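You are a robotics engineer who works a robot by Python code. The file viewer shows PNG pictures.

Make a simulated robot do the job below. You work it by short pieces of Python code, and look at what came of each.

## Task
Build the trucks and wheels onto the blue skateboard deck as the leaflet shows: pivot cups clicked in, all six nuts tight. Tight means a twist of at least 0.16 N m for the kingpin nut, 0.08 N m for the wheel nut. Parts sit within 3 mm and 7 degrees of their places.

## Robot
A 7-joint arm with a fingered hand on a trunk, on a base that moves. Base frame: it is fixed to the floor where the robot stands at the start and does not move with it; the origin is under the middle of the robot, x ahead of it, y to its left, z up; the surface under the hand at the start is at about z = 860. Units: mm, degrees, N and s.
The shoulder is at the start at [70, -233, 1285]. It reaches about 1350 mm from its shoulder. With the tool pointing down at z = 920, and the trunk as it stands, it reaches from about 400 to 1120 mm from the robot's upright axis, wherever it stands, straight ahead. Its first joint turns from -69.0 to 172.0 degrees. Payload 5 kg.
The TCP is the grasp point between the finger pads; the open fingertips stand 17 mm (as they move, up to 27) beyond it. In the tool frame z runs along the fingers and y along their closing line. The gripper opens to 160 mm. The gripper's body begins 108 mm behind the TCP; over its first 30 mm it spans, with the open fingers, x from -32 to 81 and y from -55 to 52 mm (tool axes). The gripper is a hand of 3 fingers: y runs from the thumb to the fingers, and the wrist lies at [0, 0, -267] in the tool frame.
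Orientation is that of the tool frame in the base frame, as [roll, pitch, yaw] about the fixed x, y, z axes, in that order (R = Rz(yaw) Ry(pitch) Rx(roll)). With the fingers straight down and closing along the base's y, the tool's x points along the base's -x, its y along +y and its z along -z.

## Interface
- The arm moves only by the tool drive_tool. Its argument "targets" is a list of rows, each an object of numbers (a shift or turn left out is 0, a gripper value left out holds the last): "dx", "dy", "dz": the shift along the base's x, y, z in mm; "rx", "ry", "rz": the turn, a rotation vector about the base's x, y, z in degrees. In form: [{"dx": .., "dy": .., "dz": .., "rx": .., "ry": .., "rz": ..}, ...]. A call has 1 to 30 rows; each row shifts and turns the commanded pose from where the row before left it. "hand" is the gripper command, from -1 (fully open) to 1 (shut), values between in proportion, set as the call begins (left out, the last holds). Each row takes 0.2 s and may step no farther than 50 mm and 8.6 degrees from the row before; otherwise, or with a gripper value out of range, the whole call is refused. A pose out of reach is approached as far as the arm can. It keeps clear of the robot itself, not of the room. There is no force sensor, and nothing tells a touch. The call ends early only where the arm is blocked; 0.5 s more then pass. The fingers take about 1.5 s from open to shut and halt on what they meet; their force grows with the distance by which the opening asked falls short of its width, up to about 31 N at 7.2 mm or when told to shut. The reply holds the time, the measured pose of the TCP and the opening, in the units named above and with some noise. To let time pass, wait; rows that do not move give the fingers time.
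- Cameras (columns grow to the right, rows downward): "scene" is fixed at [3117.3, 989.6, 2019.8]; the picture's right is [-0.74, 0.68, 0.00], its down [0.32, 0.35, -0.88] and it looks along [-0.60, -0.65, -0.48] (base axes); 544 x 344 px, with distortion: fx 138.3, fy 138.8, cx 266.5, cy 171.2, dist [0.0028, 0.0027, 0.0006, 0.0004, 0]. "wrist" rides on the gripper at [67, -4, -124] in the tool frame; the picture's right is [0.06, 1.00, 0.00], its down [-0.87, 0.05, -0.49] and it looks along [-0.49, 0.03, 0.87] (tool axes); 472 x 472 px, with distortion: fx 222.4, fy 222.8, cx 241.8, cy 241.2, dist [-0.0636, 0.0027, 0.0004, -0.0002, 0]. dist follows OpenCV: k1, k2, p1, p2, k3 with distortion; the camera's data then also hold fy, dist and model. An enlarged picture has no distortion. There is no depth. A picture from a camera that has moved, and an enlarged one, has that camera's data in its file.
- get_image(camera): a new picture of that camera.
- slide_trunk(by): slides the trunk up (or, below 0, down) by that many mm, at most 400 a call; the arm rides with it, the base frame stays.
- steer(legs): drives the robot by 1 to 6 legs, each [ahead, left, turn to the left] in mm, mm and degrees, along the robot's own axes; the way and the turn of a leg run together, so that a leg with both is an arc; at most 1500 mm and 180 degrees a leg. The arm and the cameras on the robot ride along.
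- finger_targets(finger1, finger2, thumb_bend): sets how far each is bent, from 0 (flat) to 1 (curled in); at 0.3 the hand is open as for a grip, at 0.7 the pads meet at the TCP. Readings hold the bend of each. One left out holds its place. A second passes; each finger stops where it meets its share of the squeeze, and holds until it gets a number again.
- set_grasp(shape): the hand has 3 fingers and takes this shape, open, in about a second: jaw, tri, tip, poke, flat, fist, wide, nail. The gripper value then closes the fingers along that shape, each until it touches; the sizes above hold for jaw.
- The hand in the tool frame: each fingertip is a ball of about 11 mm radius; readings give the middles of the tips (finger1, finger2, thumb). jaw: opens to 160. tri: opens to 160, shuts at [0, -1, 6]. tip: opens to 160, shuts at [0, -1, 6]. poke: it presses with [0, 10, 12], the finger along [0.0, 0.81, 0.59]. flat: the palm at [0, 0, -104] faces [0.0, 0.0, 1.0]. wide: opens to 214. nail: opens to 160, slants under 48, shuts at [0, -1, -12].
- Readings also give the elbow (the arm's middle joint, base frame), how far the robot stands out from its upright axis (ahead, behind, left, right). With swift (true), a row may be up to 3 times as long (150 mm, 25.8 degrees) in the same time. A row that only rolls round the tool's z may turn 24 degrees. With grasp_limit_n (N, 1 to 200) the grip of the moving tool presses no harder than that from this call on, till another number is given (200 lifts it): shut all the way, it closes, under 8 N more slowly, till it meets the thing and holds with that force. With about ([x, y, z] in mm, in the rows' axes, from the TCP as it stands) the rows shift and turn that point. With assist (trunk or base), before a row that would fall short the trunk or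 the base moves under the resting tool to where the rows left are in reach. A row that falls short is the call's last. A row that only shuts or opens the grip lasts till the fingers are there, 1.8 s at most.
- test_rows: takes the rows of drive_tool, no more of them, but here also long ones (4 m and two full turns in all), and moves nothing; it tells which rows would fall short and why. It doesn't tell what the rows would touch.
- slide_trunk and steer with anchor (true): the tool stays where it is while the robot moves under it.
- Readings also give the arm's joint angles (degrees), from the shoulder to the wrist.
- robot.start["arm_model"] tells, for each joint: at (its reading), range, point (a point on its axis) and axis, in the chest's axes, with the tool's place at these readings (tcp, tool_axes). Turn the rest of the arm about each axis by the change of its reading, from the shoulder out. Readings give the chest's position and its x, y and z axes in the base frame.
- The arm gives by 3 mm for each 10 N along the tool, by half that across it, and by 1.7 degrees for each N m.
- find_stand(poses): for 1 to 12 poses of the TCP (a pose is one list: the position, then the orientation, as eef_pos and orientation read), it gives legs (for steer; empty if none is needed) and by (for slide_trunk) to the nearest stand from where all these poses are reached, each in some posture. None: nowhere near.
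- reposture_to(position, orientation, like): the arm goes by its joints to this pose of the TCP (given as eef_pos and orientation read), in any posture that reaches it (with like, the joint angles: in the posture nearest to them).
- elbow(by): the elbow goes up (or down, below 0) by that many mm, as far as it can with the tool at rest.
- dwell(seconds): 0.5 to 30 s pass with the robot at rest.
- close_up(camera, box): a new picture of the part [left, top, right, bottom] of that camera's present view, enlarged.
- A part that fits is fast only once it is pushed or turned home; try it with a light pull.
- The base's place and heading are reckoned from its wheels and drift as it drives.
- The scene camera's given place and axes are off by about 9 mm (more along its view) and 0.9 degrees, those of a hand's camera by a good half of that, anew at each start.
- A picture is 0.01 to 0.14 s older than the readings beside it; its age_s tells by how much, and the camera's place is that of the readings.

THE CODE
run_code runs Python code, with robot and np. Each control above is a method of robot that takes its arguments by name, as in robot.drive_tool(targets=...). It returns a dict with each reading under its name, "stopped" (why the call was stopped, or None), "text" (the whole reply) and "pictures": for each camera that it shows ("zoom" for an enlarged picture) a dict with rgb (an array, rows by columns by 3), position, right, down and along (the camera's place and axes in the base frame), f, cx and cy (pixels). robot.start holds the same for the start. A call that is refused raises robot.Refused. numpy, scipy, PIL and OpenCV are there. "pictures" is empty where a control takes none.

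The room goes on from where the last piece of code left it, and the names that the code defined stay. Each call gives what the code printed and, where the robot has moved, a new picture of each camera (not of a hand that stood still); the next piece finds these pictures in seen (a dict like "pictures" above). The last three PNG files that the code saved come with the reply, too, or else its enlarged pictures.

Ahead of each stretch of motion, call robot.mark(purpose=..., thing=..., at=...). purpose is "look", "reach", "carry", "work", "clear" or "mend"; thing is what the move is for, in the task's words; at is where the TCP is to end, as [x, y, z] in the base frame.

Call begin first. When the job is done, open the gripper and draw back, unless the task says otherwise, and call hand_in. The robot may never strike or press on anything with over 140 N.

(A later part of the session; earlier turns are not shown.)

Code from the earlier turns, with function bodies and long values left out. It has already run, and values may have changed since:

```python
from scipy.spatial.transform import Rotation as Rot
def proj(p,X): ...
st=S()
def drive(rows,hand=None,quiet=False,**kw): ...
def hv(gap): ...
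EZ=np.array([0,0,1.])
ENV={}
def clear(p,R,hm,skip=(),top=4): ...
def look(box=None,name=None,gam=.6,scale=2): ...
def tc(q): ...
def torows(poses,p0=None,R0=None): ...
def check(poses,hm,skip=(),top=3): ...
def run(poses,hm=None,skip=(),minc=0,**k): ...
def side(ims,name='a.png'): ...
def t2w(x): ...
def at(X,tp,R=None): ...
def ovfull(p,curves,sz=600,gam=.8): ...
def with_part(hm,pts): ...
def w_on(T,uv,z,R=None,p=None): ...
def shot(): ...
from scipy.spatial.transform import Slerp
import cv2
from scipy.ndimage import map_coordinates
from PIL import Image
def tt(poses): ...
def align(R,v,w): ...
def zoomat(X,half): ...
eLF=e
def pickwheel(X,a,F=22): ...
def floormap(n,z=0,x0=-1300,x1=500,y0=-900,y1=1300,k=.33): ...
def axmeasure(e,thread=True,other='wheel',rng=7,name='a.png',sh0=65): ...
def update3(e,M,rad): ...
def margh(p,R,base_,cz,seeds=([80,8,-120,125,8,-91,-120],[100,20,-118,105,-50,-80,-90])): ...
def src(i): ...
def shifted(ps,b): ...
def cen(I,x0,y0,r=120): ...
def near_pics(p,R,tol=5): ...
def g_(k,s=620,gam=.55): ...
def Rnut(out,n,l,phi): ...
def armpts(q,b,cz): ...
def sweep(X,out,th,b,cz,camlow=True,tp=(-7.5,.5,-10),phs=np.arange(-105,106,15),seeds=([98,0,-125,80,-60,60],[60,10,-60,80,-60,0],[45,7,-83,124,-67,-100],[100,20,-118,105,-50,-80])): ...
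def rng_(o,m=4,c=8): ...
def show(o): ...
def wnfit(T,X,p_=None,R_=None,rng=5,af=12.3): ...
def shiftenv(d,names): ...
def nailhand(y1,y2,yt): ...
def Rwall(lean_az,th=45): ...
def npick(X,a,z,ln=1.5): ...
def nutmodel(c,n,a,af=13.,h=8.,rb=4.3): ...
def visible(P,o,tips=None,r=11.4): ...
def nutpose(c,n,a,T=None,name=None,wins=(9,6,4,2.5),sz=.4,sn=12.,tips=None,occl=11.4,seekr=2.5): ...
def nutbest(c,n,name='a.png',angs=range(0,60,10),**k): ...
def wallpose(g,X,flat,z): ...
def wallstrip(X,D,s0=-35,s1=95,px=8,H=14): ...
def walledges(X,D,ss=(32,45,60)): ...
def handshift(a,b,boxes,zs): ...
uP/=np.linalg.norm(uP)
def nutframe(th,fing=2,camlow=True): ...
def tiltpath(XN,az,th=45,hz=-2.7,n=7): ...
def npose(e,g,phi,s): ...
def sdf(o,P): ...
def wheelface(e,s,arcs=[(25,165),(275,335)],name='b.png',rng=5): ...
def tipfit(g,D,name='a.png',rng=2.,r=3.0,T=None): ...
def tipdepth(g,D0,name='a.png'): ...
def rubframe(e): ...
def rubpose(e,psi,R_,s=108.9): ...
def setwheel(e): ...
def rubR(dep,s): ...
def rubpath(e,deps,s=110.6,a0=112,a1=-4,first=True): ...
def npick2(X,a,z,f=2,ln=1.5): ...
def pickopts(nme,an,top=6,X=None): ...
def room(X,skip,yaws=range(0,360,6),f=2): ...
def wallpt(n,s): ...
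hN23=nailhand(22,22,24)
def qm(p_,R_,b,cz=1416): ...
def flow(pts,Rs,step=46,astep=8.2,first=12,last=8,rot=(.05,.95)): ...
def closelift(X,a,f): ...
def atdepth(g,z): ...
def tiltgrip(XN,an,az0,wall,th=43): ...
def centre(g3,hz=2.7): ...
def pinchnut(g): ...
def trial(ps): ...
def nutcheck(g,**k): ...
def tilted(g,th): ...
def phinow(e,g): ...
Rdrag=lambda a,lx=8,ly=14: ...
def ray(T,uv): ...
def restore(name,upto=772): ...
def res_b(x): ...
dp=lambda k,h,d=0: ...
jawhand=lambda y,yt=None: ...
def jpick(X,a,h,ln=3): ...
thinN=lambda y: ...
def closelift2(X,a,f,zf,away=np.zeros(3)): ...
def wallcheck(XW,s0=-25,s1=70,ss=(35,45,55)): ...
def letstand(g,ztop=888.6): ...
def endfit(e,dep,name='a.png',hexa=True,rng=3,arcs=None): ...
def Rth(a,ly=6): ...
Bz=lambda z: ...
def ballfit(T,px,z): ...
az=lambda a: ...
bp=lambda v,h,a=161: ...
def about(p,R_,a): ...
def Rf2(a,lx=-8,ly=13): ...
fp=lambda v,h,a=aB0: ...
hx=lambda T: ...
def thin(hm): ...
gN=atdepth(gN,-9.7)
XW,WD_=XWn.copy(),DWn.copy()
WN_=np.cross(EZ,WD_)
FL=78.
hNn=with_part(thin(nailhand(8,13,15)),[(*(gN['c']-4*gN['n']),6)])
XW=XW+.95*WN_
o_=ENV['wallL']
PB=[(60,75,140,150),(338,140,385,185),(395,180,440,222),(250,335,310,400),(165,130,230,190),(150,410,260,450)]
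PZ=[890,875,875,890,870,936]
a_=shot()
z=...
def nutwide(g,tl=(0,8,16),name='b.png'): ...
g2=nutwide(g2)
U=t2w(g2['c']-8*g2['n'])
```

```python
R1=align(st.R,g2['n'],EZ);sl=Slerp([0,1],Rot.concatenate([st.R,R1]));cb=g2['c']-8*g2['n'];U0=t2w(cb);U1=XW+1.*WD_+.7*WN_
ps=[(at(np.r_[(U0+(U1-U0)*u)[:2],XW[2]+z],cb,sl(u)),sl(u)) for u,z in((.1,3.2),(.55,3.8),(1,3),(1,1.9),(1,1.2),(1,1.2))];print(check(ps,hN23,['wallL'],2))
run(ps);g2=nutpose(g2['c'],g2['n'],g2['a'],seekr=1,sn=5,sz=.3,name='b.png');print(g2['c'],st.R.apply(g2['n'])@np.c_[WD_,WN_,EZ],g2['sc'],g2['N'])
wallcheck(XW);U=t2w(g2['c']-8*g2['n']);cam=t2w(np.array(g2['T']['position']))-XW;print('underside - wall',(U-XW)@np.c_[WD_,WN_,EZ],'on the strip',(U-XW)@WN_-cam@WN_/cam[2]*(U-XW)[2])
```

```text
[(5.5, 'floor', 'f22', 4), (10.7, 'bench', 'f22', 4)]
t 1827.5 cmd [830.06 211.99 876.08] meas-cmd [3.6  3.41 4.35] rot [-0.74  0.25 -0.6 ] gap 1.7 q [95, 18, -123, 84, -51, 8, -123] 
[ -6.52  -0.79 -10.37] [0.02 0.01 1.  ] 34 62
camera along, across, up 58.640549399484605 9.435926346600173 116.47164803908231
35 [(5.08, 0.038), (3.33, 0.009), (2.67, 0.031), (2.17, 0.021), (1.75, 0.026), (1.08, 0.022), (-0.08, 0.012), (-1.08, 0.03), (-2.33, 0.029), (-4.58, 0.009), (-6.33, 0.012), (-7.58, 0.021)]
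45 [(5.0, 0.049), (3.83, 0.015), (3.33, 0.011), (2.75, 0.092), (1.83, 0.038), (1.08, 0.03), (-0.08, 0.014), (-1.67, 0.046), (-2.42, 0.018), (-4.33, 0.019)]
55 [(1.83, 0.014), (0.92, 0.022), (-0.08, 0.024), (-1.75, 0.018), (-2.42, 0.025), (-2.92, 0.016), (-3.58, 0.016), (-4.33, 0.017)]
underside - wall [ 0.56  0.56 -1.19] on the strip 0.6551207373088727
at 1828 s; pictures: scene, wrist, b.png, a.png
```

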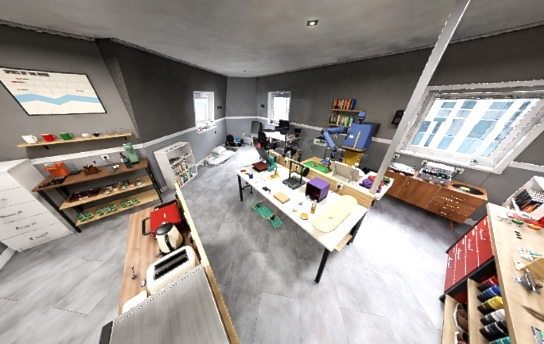

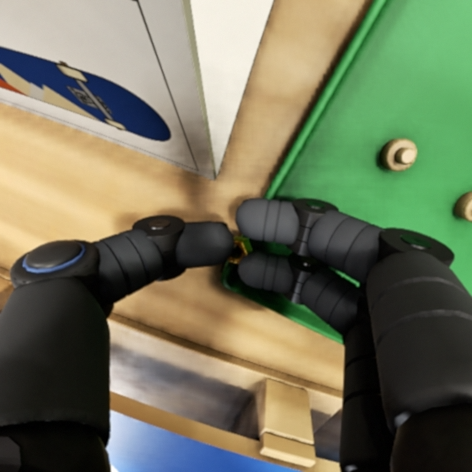

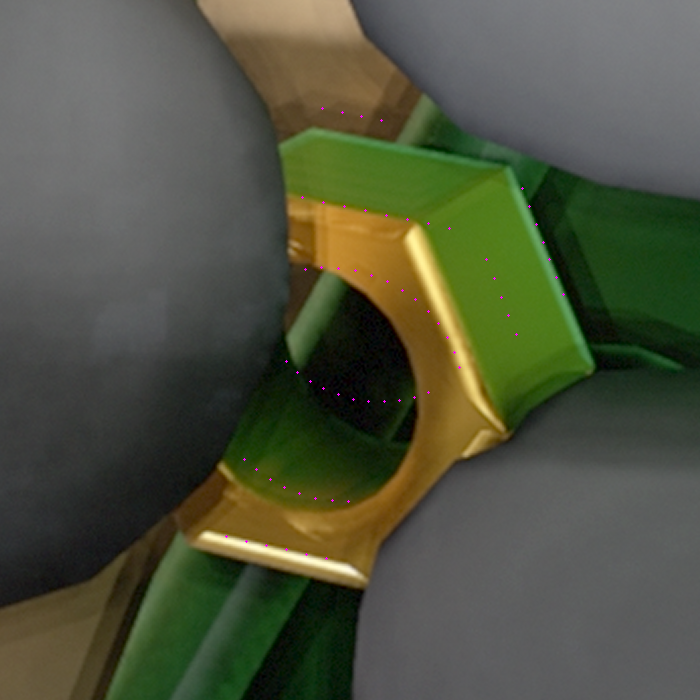

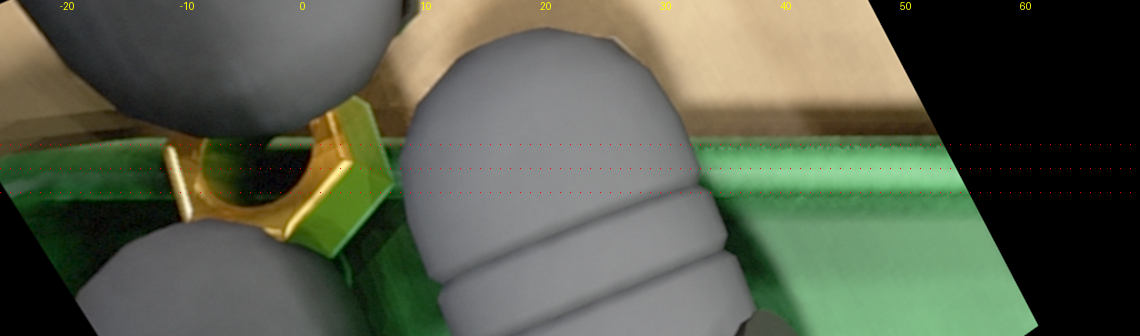

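```python
XF=np.array([824.,143,871.9]);aF=192;print([round(clear(*npick2(XF,a,865.2,2),thinN(18),['floor','bench'],1)[0][0]) for a in range(160,226,8)])
P1=npick2(XF,aF,864.6,2);robot.mark(purpose='mend',thing='wheel nut',at=list(map(float,P1[0])))
ps=flow([st.p+[-1,-5,7],st.p+[-3,-34,13],P1[0]+[0,3,9],P1[0]],[P1[1]],step=20,first=5,last=3,rot=(0,.6));c=check(ps[1:],thinN(13),['floor','bench'],2);print(len(ps),c);assert c[0][0]>0
run(ps);i0=ovfull(zoomat(t2w(np.array([-7,0,-8.])),36),[],600,.5)
drive([dict(dz=0),dict(dz=0),dict(dz=1),dict(dz=4)],hand=hv(18),quiet=True);look();print(st.last['fingertips'],st.last['clock'])
T=zoomat(XF,40);W,an,g_1=wnfit(T,XF,rng=6,af=12.8);print(W,an,g_1['sc']);side([i0,ovfull(T,g_1['curves'],600,.5)],'a.png')
```

```text
[5, 4, 3, 3, 4, 6, 9, 8, 3]
6 [(0.2, 'wallL', 'nail', 0), (10.8, 'peg3', 'f11', 4)]
t 1829.0 cmd [831.41 144.22 862.91] meas-cmd [3.3  3.17 4.46] rot [-0.63  0.09 -0.81] gap 1.1 q [96, 16, -127, 81, -58, 10, -125] 
[[15.0, 18.7, -12.7], [-14.5, 20.2, -11.6], [-0.4, -21.5, -13.0]] 1831.1
[823.18 141.37 871.9 ] 18.60342090446874 37
at 1831 s; pictures: scene, wrist, a.png
```

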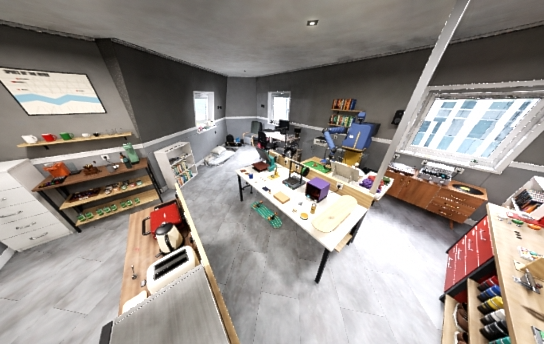

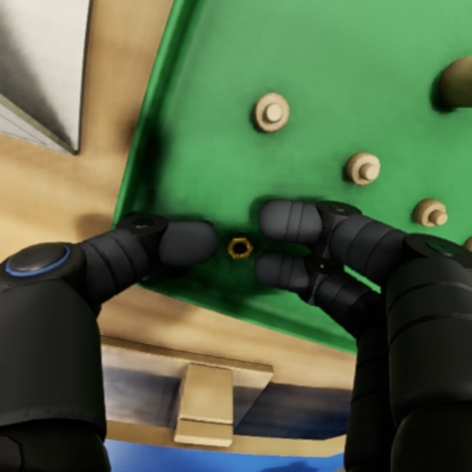

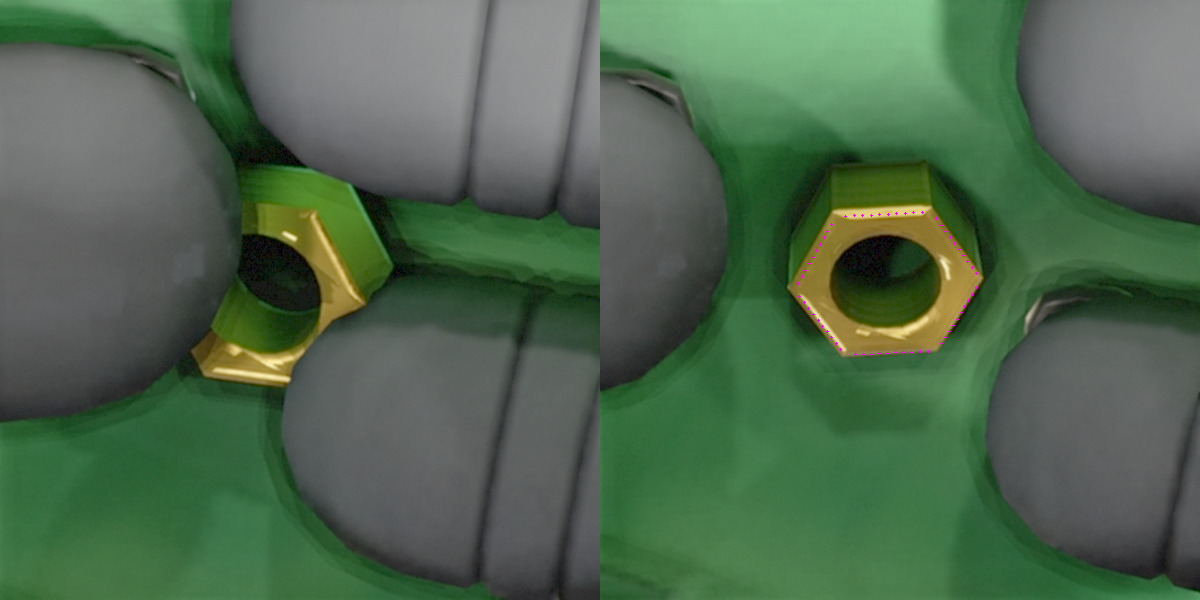

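```python
XF=W.copy();oc=t2w(np.array(T['position']));XF=oc+(XF-oc)*(872.6-oc[2])/(XF[2]-oc[2]);aF=194;robot.mark(purpose='reach',thing='wheel nut',at=list(map(float,npick2(XF,aF,865.3,2)[0])))
drive(torows([npick2(XF,aF,z,2) for z in(867.5,865.8,865.3)]),quiet=True)
drive([dict(dz=0)],hand=1,grasp_limit_n=6,quiet=True);drive([dict(dz=0)]*3,quiet=True);look();print(st.last['fingertips'],st.m-st.p)
robot.mark(purpose='carry',thing='wheel nut',at=list(map(float,XW)))
drive([dict(dz=5),dict(dz=9,dy=3),dict(dz=9,dy=8)],quiet=True);look();print(st.last['fingertips'])
gN=nutbest(np.array([-7.5,-.8,-9.5]),np.array([0,0,-1.]),name='b.png');assert gN['sc']>70 and gN['n'][2]<-.99
cb=gN['c']-8*gN['n'];XW2=XW+8*WD_
def wp(z,dn=0): R_=wallpose(gN,XW,FL,0)[1];return (at(XW2+(.7+dn)*WN_+[0,0,z],cb,R_),R_)
P1=wp(4.5);ps=flow([(st.p+P1[0])/2+[0,0,6],P1[0]],[P1[1]],step=20,first=10,last=3);print(check(ps,thinN(23),['wallL'],2))
run(ps+[ps[-1]],hNn,['floor','bench','wallL'],minc=3)
def nutwall(g,name='b.png'):
    g2=nutpose(g['c'],g['n'],g['a'],seekr=1,sn=4,sz=.1,name=name);U=t2w(g2['c']-8*g2['n'])-XW2;print(g2['c'].round(2),(st.R.apply(g2['n'])@np.c_[WD_,WN_,EZ]).round(3),g2['sc'],'underside',(U@np.c_[WD_,WN_,EZ]).round(2),(st.m-st.p).round(1));return g2
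g2=nutwall(gN);wallcheck(XW2)
```

```text
[[15.3, 7.8, -13.2], [-14.6, 12.3, -11.7], [-0.1, -14.5, -12.8]] [3.22 3.3  2.83]
[[15.3, 7.8, -13.2], [-14.1, 14.1, -11.5], [-0.1, -14.5, -12.8]]
nut [-6.45  0.14 -9.88] [-0.01  0.06 -1.  ] world axis [-0.   -0.03  1.  ] fit 81 / 95 0.36
[(14.1, 'easel', 'cam', 3), (16.4, 'floor', 'nail', 3)]
clear [(14.1, 'easel', 'cam', 3), (28.0, 'peg4s', 'f11', 1), (30.8, 'peg4', 'f12', 0)] 5
t 1836.2 cmd [836.44 209.43 881.66] meas-cmd [1.81 2.47 1.01] rot [-0.47  0.29 -0.57] gap 2.6 q [96, 10, -126, 78, -61, 12, -123] 
[-6.44  0.13 -9.86] [-0. -0.  1.] 81 underside [0.04 0.74 4.47] [1.8 2.5 1. ]
camera along, across, up 57.30347611763438 35.15700878861158 117.75784674163162
35 [(7.75, 0.018), (4.67, 0.024), (3.42, 0.026), (2.42, 0.015), (1.42, 0.015), (0.67, 0.034), (0.08, 0.06), (-1.67, 0.009), (-4.83, 0.011), (-5.33, 0.01)]
45 [(7.75, 0.062), (5.67, 0.008), (4.67, 0.034), (3.67, 0.024), (3.25, 0.025), (2.42, 0.018), (1.42, 0.016), (0.67, 0.04)]
55 [(4.33, 0.02), (3.42, 0.028), (2.42, 0.03), (0.67, 0.041), (0.17, 0.035)]
at 1836 s; pictures: scene, wrist, b.png, a.png
```

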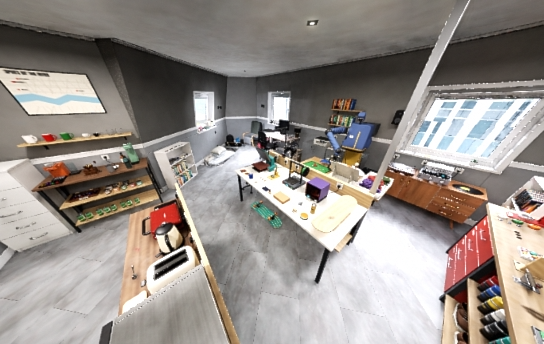

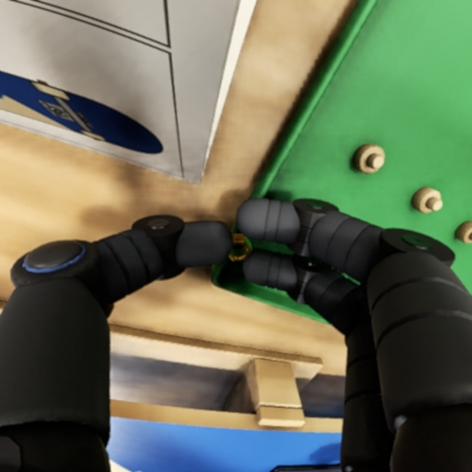

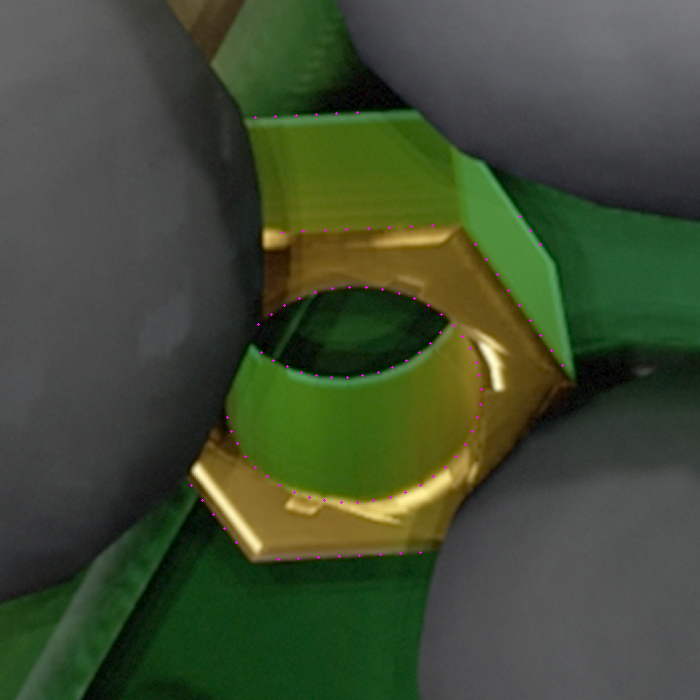

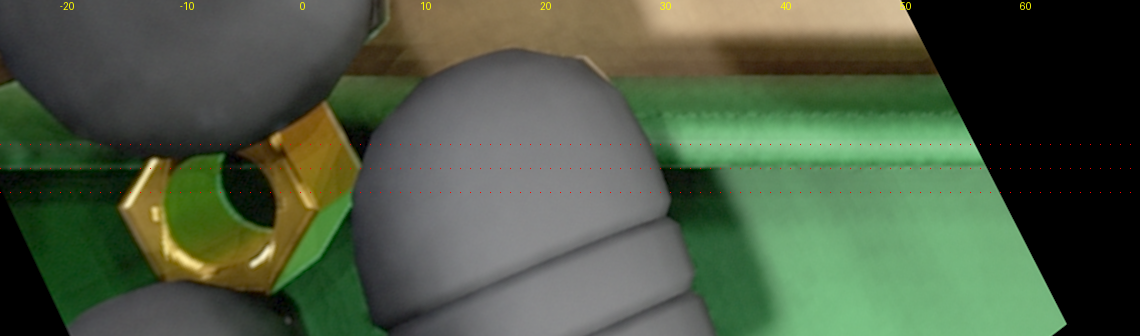

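```python
dn=1.85;drive(torows([wp(z,dn) for z in(4,3.3,3.3)]),quiet=True);look();a_=shot();wallcheck(XW2,ss=(45,))
PB=[(50,80,135,155),(330,150,378,195),(385,188,428,228),(245,335,305,400),(160,135,225,195)];PZ=[890,875,875,890,870]
for z in(2.4,1.7,1.0,.4):
    drive(torows([wp(z,dn)]*2),quiet=True);look();b_=shot();hs=handshift(a_,b_,PB,PZ);lag=hs[2]-(b_['p']-a_['p'])[2];print(z,hs,round(lag,2),end=' ');g2=nutwall(gN)
    if abs(lag)>.5 or np.linalg.norm(g2['c']-gN['c'])>.35: break
wallcheck(XW2,ss=(35,45))
```

```text
camera along, across, up 57.30347611763436 37.00700878861155 116.55784674163158
45 [(7.42, 0.022), (6.17, 0.066), (2.58, 0.032), (1.58, 0.027), (0.33, 0.018), (-1.33, 0.039)]
2.4 [-0.62  0.03 -1.69] -0.79 [-6.46  0.15 -9.82] [-0. -0.  1.] 84 underside [0.   2.54 2.34] [2.6 3.9 1.8]
camera along, across, up 57.30347611763436 37.00700878861155 115.6578467416316
35 [(2.33, 0.019), (1.17, 0.024), (0.17, 0.015), (-0.83, 0.022), (-1.5, 0.037), (-2.17, 0.123), (-4.75, 0.01), (-6.67, 0.011), (-7.5, 0.01)]
45 [(7.25, 0.021), (6.08, 0.064), (2.5, 0.032), (1.33, 0.027), (0.17, 0.018), (-0.92, 0.014), (-1.58, 0.04)]
at 1837 s; pictures: scene, wrist, b.png, a.png
```

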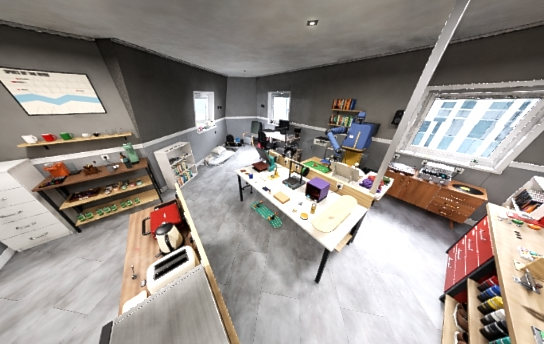

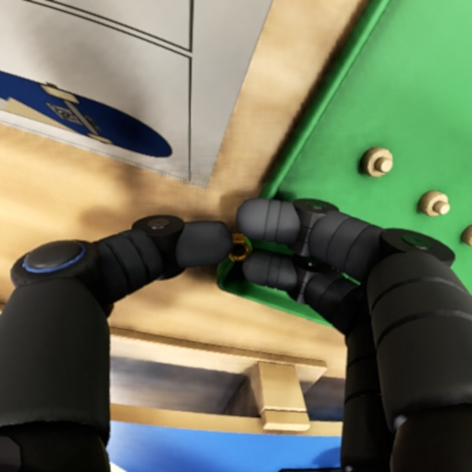

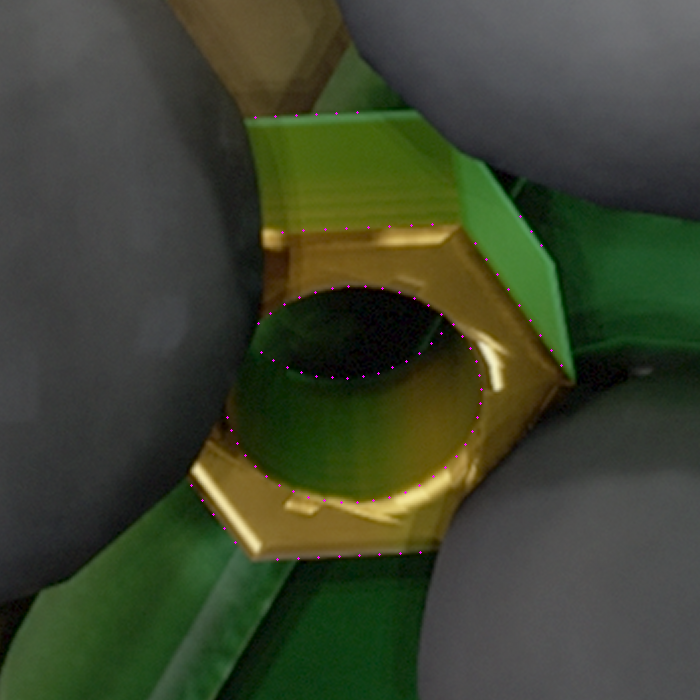

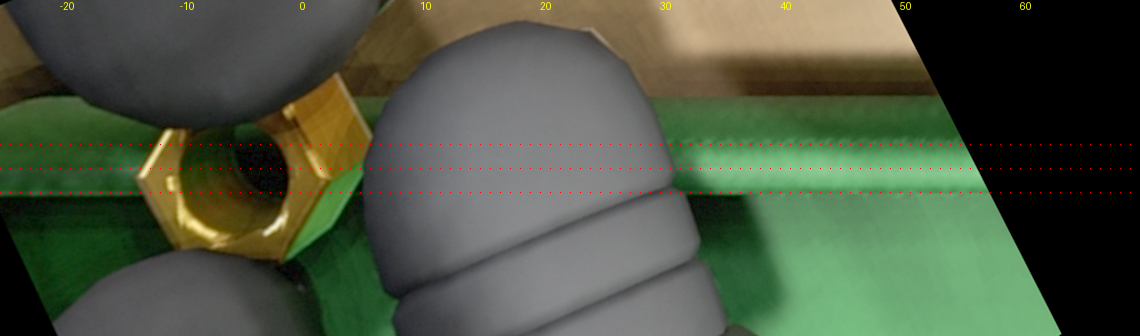

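```python
def wallin(X,s=33):
    T=zoomat(X+WD_*s,30);d=np.arange(5,-6,-.05);P=X+WD_*s+d[:,None]*WN_;G=cv2.GaussianBlur((T['rgb']/255.)**.6,(0,0),1.5)
    pr=np.mean([[map_coordinates(G[:,:,j],proj(T,st.R.inv().apply(P+k*WD_-st.p))[:,::-1].T,order=1) for j in range(3)] for k in(-1,0,1)],axis=0);gr=-np.gradient(pr[1]);i=int(np.argmax(gr));return d[i]
def offwall(g2):
    U=t2w(g2['c']-8*g2['n'])-XW2;cam=t2w(np.array(g2['T']['position']))-XW2;w=wallin(XW2);o_=U@WN_-cam@WN_/cam[2]*2.-(w+1.9);print('inner edge',round(w,2),'nut off the middle',round(o_,2));return o_
for i in range(3):
    o_=offwall(g2)
    if abs(o_)<.4: break
    dn-=.8*o_;drive(torows([wp(3.,dn)]*2),quiet=True);look();g2=nutwall(gN)
a_=shot();z0=3.
for z in(2.1,1.4,.7):
    drive(torows([wp(z,dn)]*2),quiet=True);look();b_=shot();hs=handshift(a_,b_,PB,PZ);lag=hs[2]-(b_['p']-a_['p'])[2];print(z,hs,round(lag,2),end=' ');g2=nutwall(gN);offwall(g2)
    if abs(lag)>.6 or np.linalg.norm(g2['c']-gN['c'])>.3: break
wallcheck(XW2,ss=(35,))
```

```text
inner edge -2.2 nut off the middle 2.2
[-6.42  0.17 -9.93] [-0. -0.  1.] 82 underside [0.05 0.81 3.05] [3.  2.4 2.4]
inner edge -2.1 nut off the middle 0.4
[-6.46  0.14 -9.84] [-0.   -0.01  1.  ] 81 underside [0.01 0.5  2.95] [3.  2.9 2.3]
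inner edge -1.9 nut off the middle -0.11
2.1 [ 0.28 -0.28 -0.3 ] 0.6 [-6.44 -0.33 -9.96] [-0.01  0.05  1.  ] 80 underside [-0.12  0.49  2.16] [2.9 2.6 2.5]
inner edge -1.55 nut off the middle -0.46
camera along, across, up 57.30347611763428 34.926475987753555 115.35784674163165
35 [(6.33, 0.018), (3.08, 0.02), (1.92, 0.025), (0.75, 0.016), (-0.25, 0.02), (-0.83, 0.034), (-1.5, 0.111), (-4.0, 0.009), (-6.17, 0.012), (-6.58, 0.012)]
at 1839 s; pictures: scene, wrist, b.png, a.png
```

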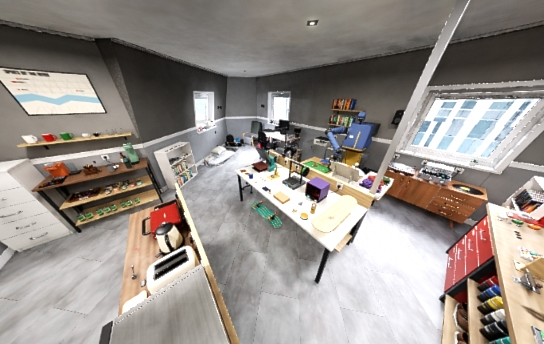

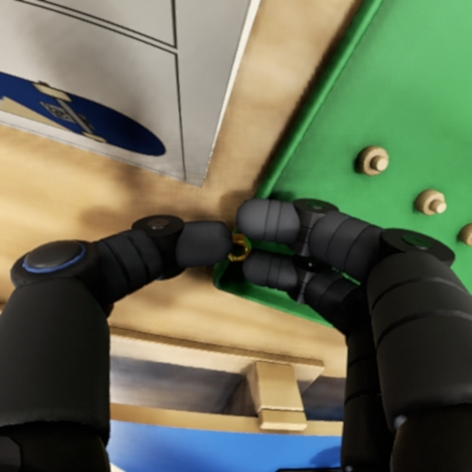

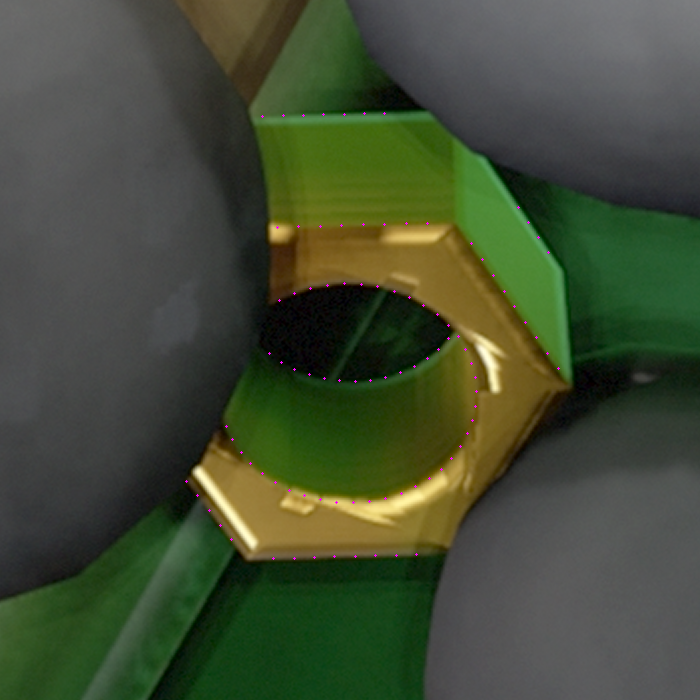

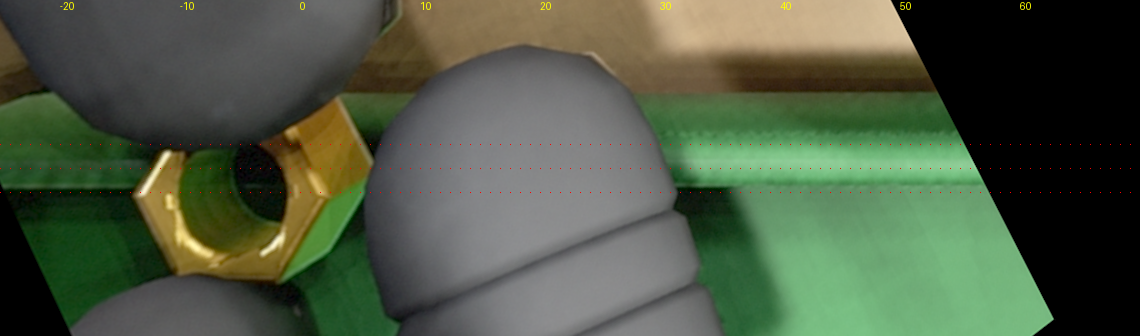

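```python
XW=XW2;XN,anN=letstand(g2,888.8);g3=tiltgrip(XN,anN,FL+90,'wallL')
if g3['sc']>55:
    g3,du,dw=centre(g3,1.4)
```

```text
[[14.4, 21.7, -11.7], [-15.2, 22.1, -11.6], [0.3, -23.8, -13.7]] 1840.9
[-6.62 -0.39 -9.13] [ 0.01 -0.    1.  ] 123 144 underside - wall [-0.44  0.85  2.61] 18.071682671432505
lean 168.0716826714325
clear [(5.3, 'wnut', 'f22', 7), (5.4, 'bench', 'th1', 7), (8.2, 'floor', 'nail', 7)] 9
t 1843.2 cmd [842.97 207.81 881.64] meas-cmd [4.23 2.61 1.41] rot [ 0.13 -0.02 -0.79] gap 23.2 q [93, 9, -127, 96, -66, -43, -103] 
nut [ -5.63   0.54 -15.7 ] [ 0.58  0.36 -0.73] world axis [-0.    0.01  1.  ] fit 123 / 138 0.34
top - tips middle [-0.73  0.08  4.03]
by size [-0.71  0.23  4.06] 121 0.33
[[15.2, 17.3, -11.9], [-15.2, 17.4, -13.4], [-0.2, -19.7, -14.2]] 1844.4
117 top - tips middle: along the pinch 0.05 across -1.06 up 1.06
at 1844 s; pictures: scene, wrist, b.png, a.png
```

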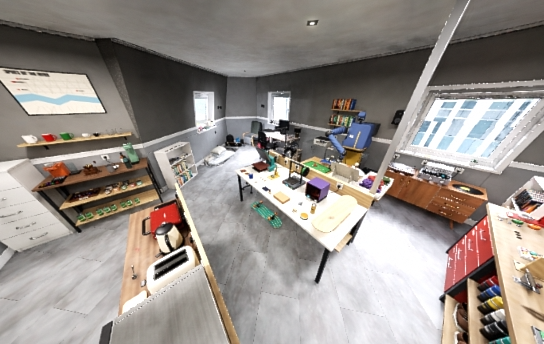

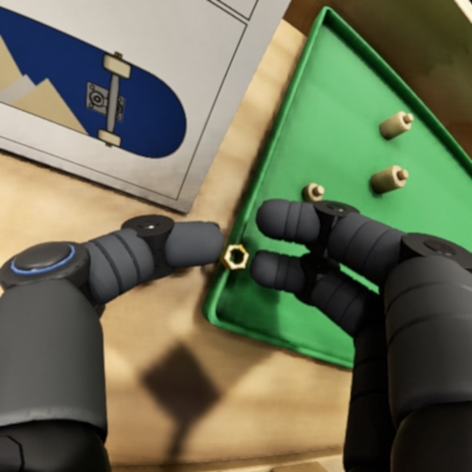

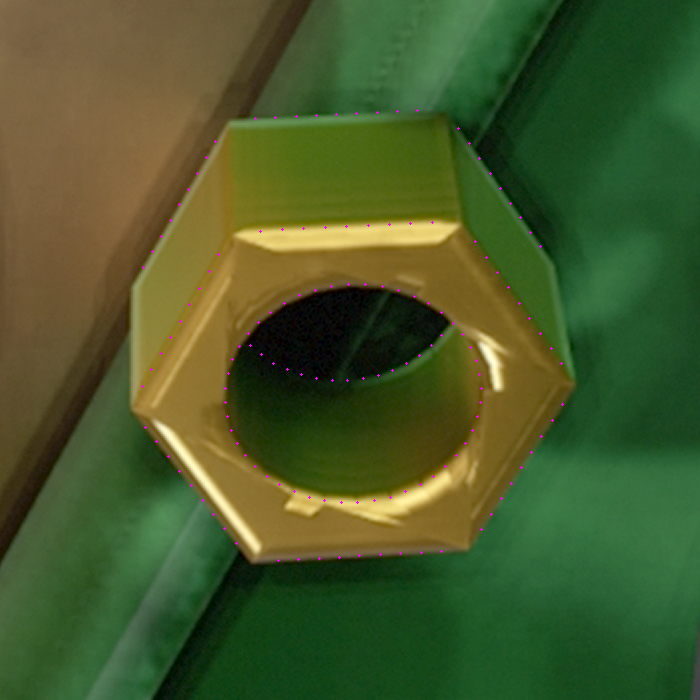

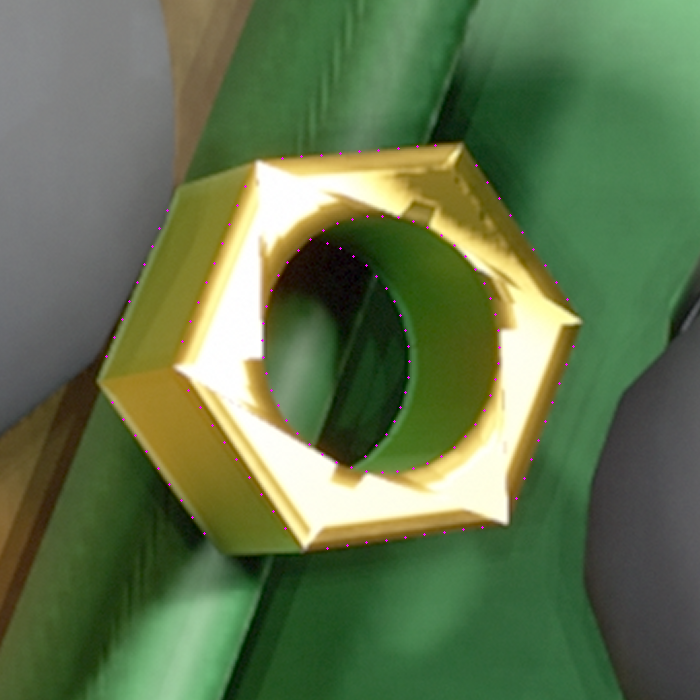

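```python
u=st.R.apply(uP);d=.8*dw*np.cross(EZ,u)+[0,0,-.5];drive(torows([(st.p+d,st.R)]*2),quiet=True);g=dict(g3);g['c']=g3['c']-st.R.inv().apply(d);g4=pinchnut(g)
tips=np.array(st.last['fingertips']);print('tips above the inner face',((tips-g4['c']+8*g4['n'])@g4['n']).round(1))
del ENV['wnut'];g=g4;e=eLF;hNt=with_part(thin(nailhand(7,13,14)),[(*(g['c']-4*g['n']),5)])
for ph0 in(-58,):
    P1=npose(e,g,ph0,128)
    for mid,rot in(([[825,215,935],[775,330,1000]],(.15,.9)),([[815,215,945],[765,350,1010]],(.1,.85)),([[815,220,945],[770,380,1000]],(.3,.95))):
        ps=flow([st.p+[0,0,14]]+mid+[P1[0]+[10,-22,4],P1[0]],[P1[1]],step=36,rot=rot,first=7,last=5)
        print(ph0,len(ps),check(ps,hNt,['wallL','floor','bench'],3),tt(ps+[npose(e,g,ph,102) for ph in np.linspace(ph0,ph0+40,5)])[:120].replace('\n',' '))
```

```text
[[14.9, 8.7, -11.9], [-15.6, 13.6, -11.2], [1.0, -14.2, -14.4]] 1846.6
55 104 [ -6.87   0.35 -13.72] top - tips middle [-0.37 -0.41  1.81] [ 0.   -0.03  1.  ]
tips above the inner face [22.4  6.4  7.3]
-58 19 [(4.9, 'easel', 'wrist', 16), (13.0, 'haxleL', 'nail', 18), (22.4, 'deck', 'palm', 0)] every row is in reach fingertips at the last pose, as now bent (base frame): [[743.0, 499.0, 979.0], [727.0, 475.0, 987.
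-58 19 [(4.2, 'easel', 'wrist', 15), (13.0, 'haxleL', 'nail', 18), (22.4, 'deck', 'palm', 0)] every row is in reach fingertips at the last pose, as now bent (base frame): [[743.0, 499.0, 979.0], [727.0, 475.0, 987.
-58 19 [(10.2, 'easel', 'wrist', 17), (13.0, 'haxleL', 'nail', 18), (22.5, 'deck', 'palm', 0)] every row is in reach fingertips at the last pose, as now bent (base frame): [[744.0, 499.0, 979.0], [727.0, 475.0, 987.
at 1847 s; pictures: scene, wrist, b.png
```

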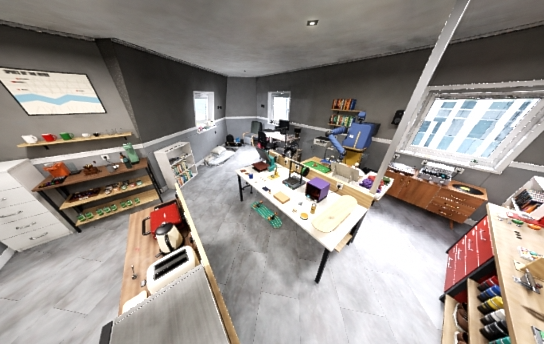

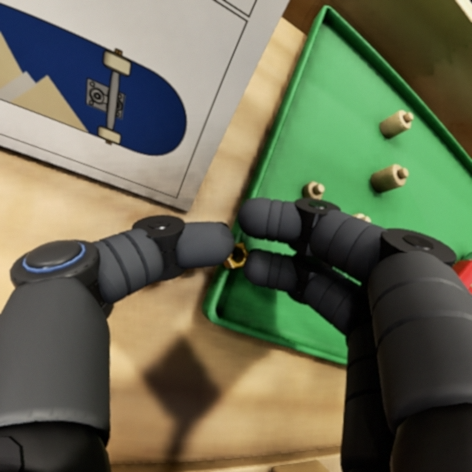

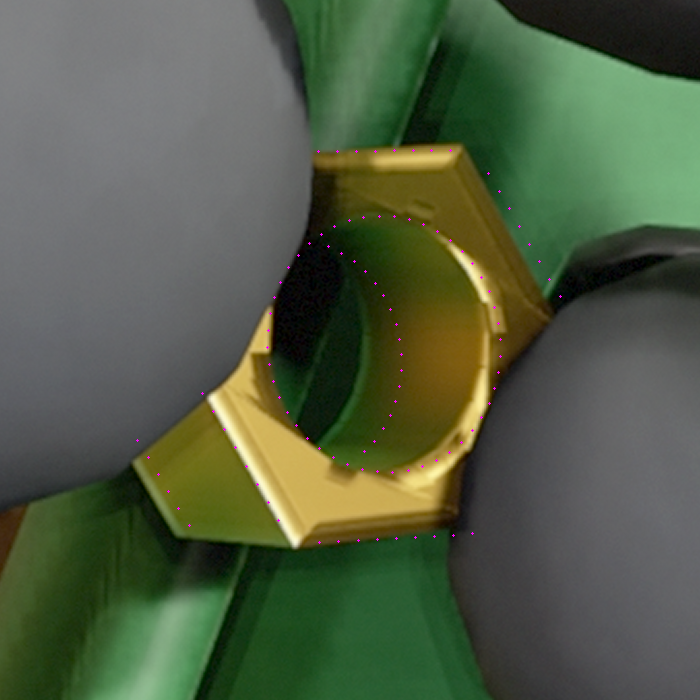

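```python
g4=nutwide(g4);print(g4['c'],g4['n'],st.R.apply(g4['n'])@np.c_[WD_,WN_,EZ],g4['sc'],g4['N']);print('tips above the inner face',((tips-g4['c']+8*g4['n'])@g4['n']).round(1))
```

```text
[ -6.81   0.11 -13.74] [ 0.49  0.51 -0.71] [-0.   -0.17  0.98] 80 102
tips above the inner face [21.7  8.9  4.9]
at 1847 s; pictures: b.png
```

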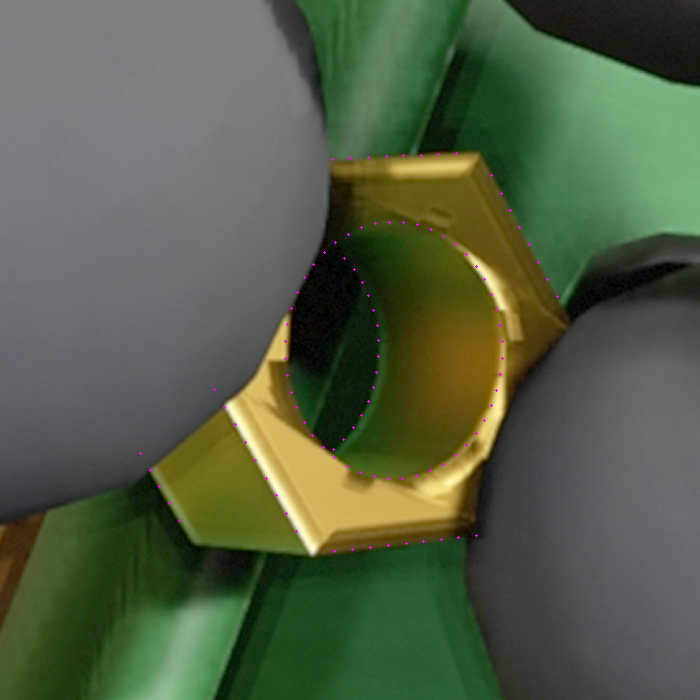

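```python
g=g4;robot.mark(purpose='carry',thing='wheel nut',at=list(map(float,npose(e,g,-55,102)[0])))
drive([dict(dz=4),dict(dz=8,dy=-3)],quiet=True);look();g5=nutcheck(g,name='a.png');assert g5['sc']>60 and g5['n']@g['n']>.998
opts=[]
for ph0 in(-60,-54,-48):
    P1=npose(e,g,ph0,127)
    ps=flow([[818,220,945],[765,380,1000],P1[0]+[6,-24,4],P1[0]],[P1[1]],step=36,rot=(.25,.95),first=10,last=5);c=check(ps,hNt,['wallL','floor','bench'],3);t_=tt(ps+[npose(e,g,ph,102) for ph in np.linspace(ph0,ph0+35,5)])
    print(ph0,len(ps),c,t_[:100].replace('\n',' '))
    if c[0][0]>11 and t_.startswith('every'): opts.append((ph0,ps))
PH0,ps=opts[0];r=run(ps+[ps[-1]]);print(PH0,r['elbow'],r['fingertips'])
g5=nutcheck(g,name='a.png');sw,off=wheelface(e,97,rng=9)
```

```text
nut in hand [ -6.93   0.06 -13.52] 85 moved [-0.11 -0.05  0.22] 0.2
-60 19 [(11.4, 'haxleL', 'th2', 18), (14.6, 'easel', 'wrist', 17), (17.0, 'wheelLF', 'th2', 18)] every row is in reach fingertips at the last pose, as now bent (base frame): [[743.0, 505.0, 983.0],
-54 19 [(11.5, 'haxleL', 'th2', 18), (17.0, 'wheelLF', 'th2', 18), (23.0, 'easel', 'wrist', 17)] every row is in reach fingertips at the last pose, as now bent (base frame): [[743.0, 503.0, 981.0],
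-48 18 [(11.5, 'haxleL', 'th2', 17), (17.0, 'wheelLF', 'th2', 17), (27.9, 'easel', 'th2', 0)] every row is in reach fingertips at the last pose, as now bent (base frame): [[743.0, 502.0, 980.0],
t 1851.6 cmd [743.04 500.8  990.32] meas-cmd [2.65 2.05 2.42] rot [-0.76  0.06 -0.04] gap 0.0 q [86, 3, -121, 56, -13, 77, -153] 
-60 [608.0, 16.3, 1347.5] [[15.4, 5.4, -13.0], [-14.5, 5.5, -11.7], [-0.2, -7.8, -14.1]]
nut in hand [-23.98  10.71 -25.04] 11 moved [-17.17  10.6  -11.3 ] 4.1
wheel face s 97.0 off axis [-0.08 -3.33 -4.25] 0.16
at 1856 s; pictures: scene, wrist, a.png, b.png
```

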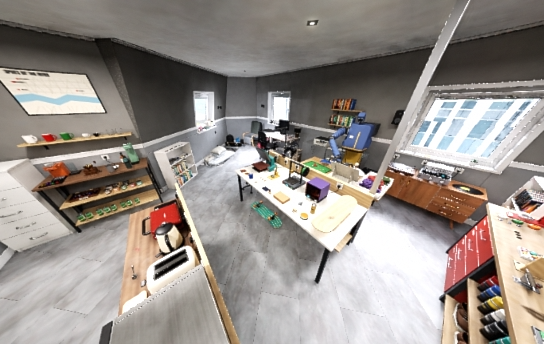

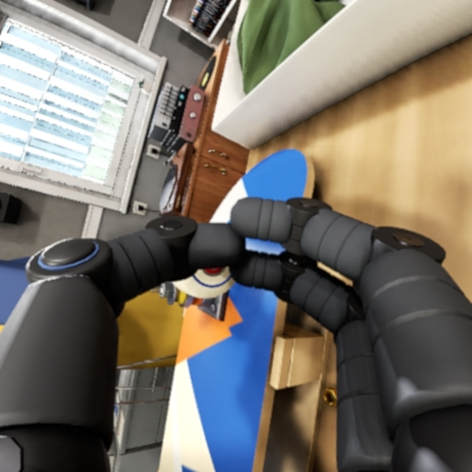

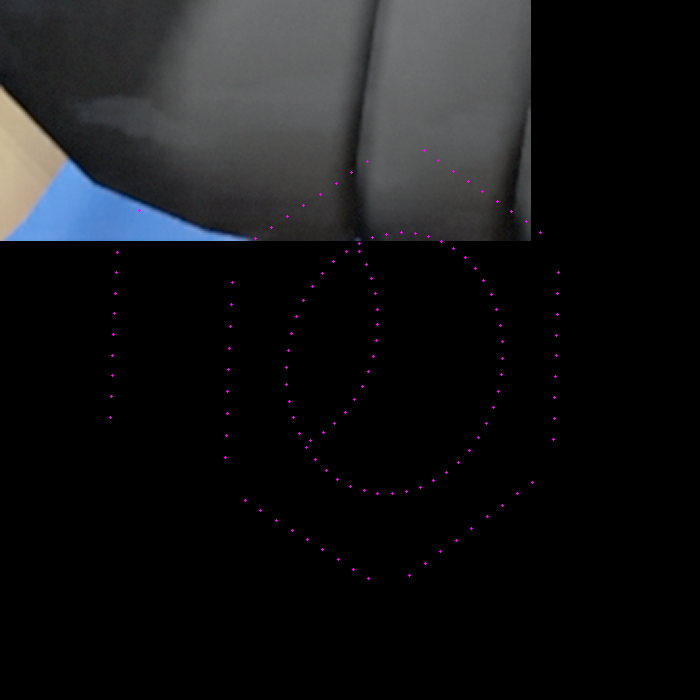

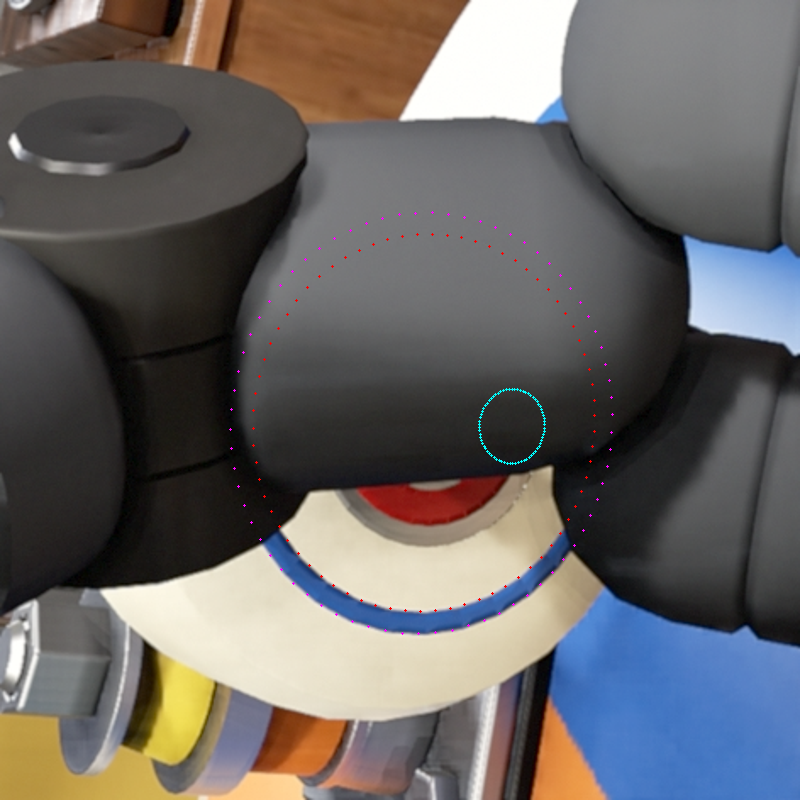

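```python
eLF.A=eLF.A+off+[0,0,.5];setwheel(eLF)
S_=seen['wrist'];q=robot.close_up(camera='wrist',box=[291,356,371,436])['pictures']['zoom'];Tq=tc(q)
Image.fromarray((255*(Tq['rgb']/255.)**.6).astype('uint8')).resize((800,800)).save('a.png')
for z in(859,862,866): print(z,w_on(Tq,np.array([236,236.]),z),[w_on(Tq,np.array(p,float),z).round(0) for p in((150,100),(150,400))])
print({k:[np.round(x,1).tolist() for x in ENV[k][1:]] for k in('cradle','brack','bench','deck')},t2w(np.array(Tq['position'])))
```

```text
859 [727.92 382.42 859.  ] [array([709., 396., 859.]), array([714., 350., 859.])]
862 [729.79 383.78 862.  ] [array([712., 397., 862.]), array([716., 351., 862.])]
866 [732.29 385.6  866.  ] [array([714., 399., 866.]), array([718., 354., 866.])]
{'cradle': [[666.3, 273.0, 866.0], [[1.0, 0.1, 0.0], [-0.1, 1.0, 0.0], [0.0, 0.0, 1.0]], [53.5, 195.0, 7.0]], 'brack': [[696.1, 131.8, 900.0], [[1.0, 0.1, 0.0], [-0.1, 1.0, 0.0], [0.0, 0.0, 1.0]], [7.0, 18.0, 39.0]], 'bench': [[805.0, 280.9, 829.0], [[1.0, 0.1, 0.0], [-0.1, 1.0, 0.0], [0.0, 0.0, 1.0]], [322.5, 650.0, 32.8]], 'deck': [[604.7, 274.0, 930.0], [[1.0, 0.0, 0.0], [-0.0, 1.0, 0.0], [0.0, 0.0, 1.0]], [103.0, 267.6, 6.5]]} [ 851.24  472.31 1056.86]
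at 1858 s; pictures: a.png
```

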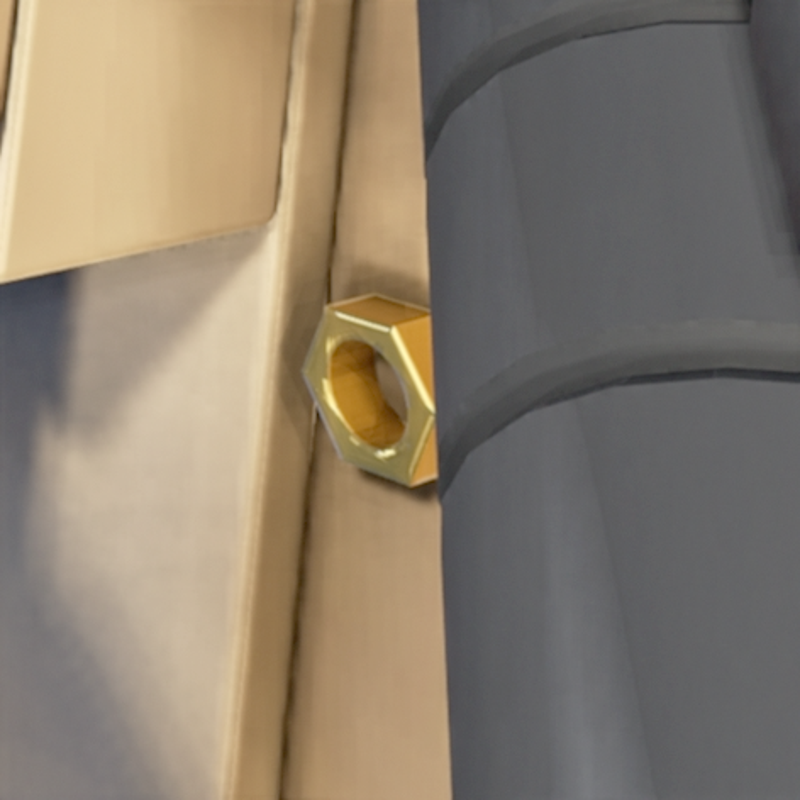

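```python
k_=472/800;oq=t2w(np.array(Tq['position']))
for zb in(858,860,862):
    C=np.array([w_on(Tq,np.array(p)*k_-.5,zb+8) for p in((328,305),(394,328),(435,418),(411,486),(342,460),(303,372))]);Xc=C.mean(0)
    E=np.array([w_on(Tq,np.array(p)*k_-.5,zb) for p in((352,20),(330,270),(283,780))]);u_=(E[0]-E[2])/np.linalg.norm(E[0]-E[2]);n_=np.cross(u_,EZ)
    top=[w_on(Tq,np.array(p)*k_-.5,zb+h) for p,h in(((243,600),8),((243,600),12))]
    print(zb,Xc.round(1),np.linalg.norm(C[:3]-C[3:],axis=1).round(1),'flats',round(np.degrees(np.arctan2(*(C[0]-C[3])[1::-1]))%60+30)%60,'edge dir',round(np.degrees(np.arctan2(u_[1],u_[0])),1),'from base',round((Xc-E[1])@n_,1),[round((t-E[1])@n_,1) for t in top])
Tb=tc(robot.close_up(camera='wrist',box=[200,270,400,470])['pictures']['zoom']);Image.fromarray((255*(Tb['rgb']/255.)**.7).astype('uint8')).resize((900,900)).save('a.png')
```

```text
858 [728.8 384.5 866. ] [15.  14.7 14.5] flats 41 edge dir 88.0 from base 10.4 [np.float64(-1.0), np.float64(1.7)]
860 [730.1 385.5 868. ] [14.8 14.5 14.4] flats 41 edge dir 88.0 from base 10.4 [np.float64(-1.0), np.float64(1.8)]
862 [731.4 386.4 870. ] [14.7 14.4 14.2] flats 41 edge dir 88.0 from base 10.3 [np.float64(-0.9), np.float64(1.8)]
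at 1860 s; pictures: a.png
```

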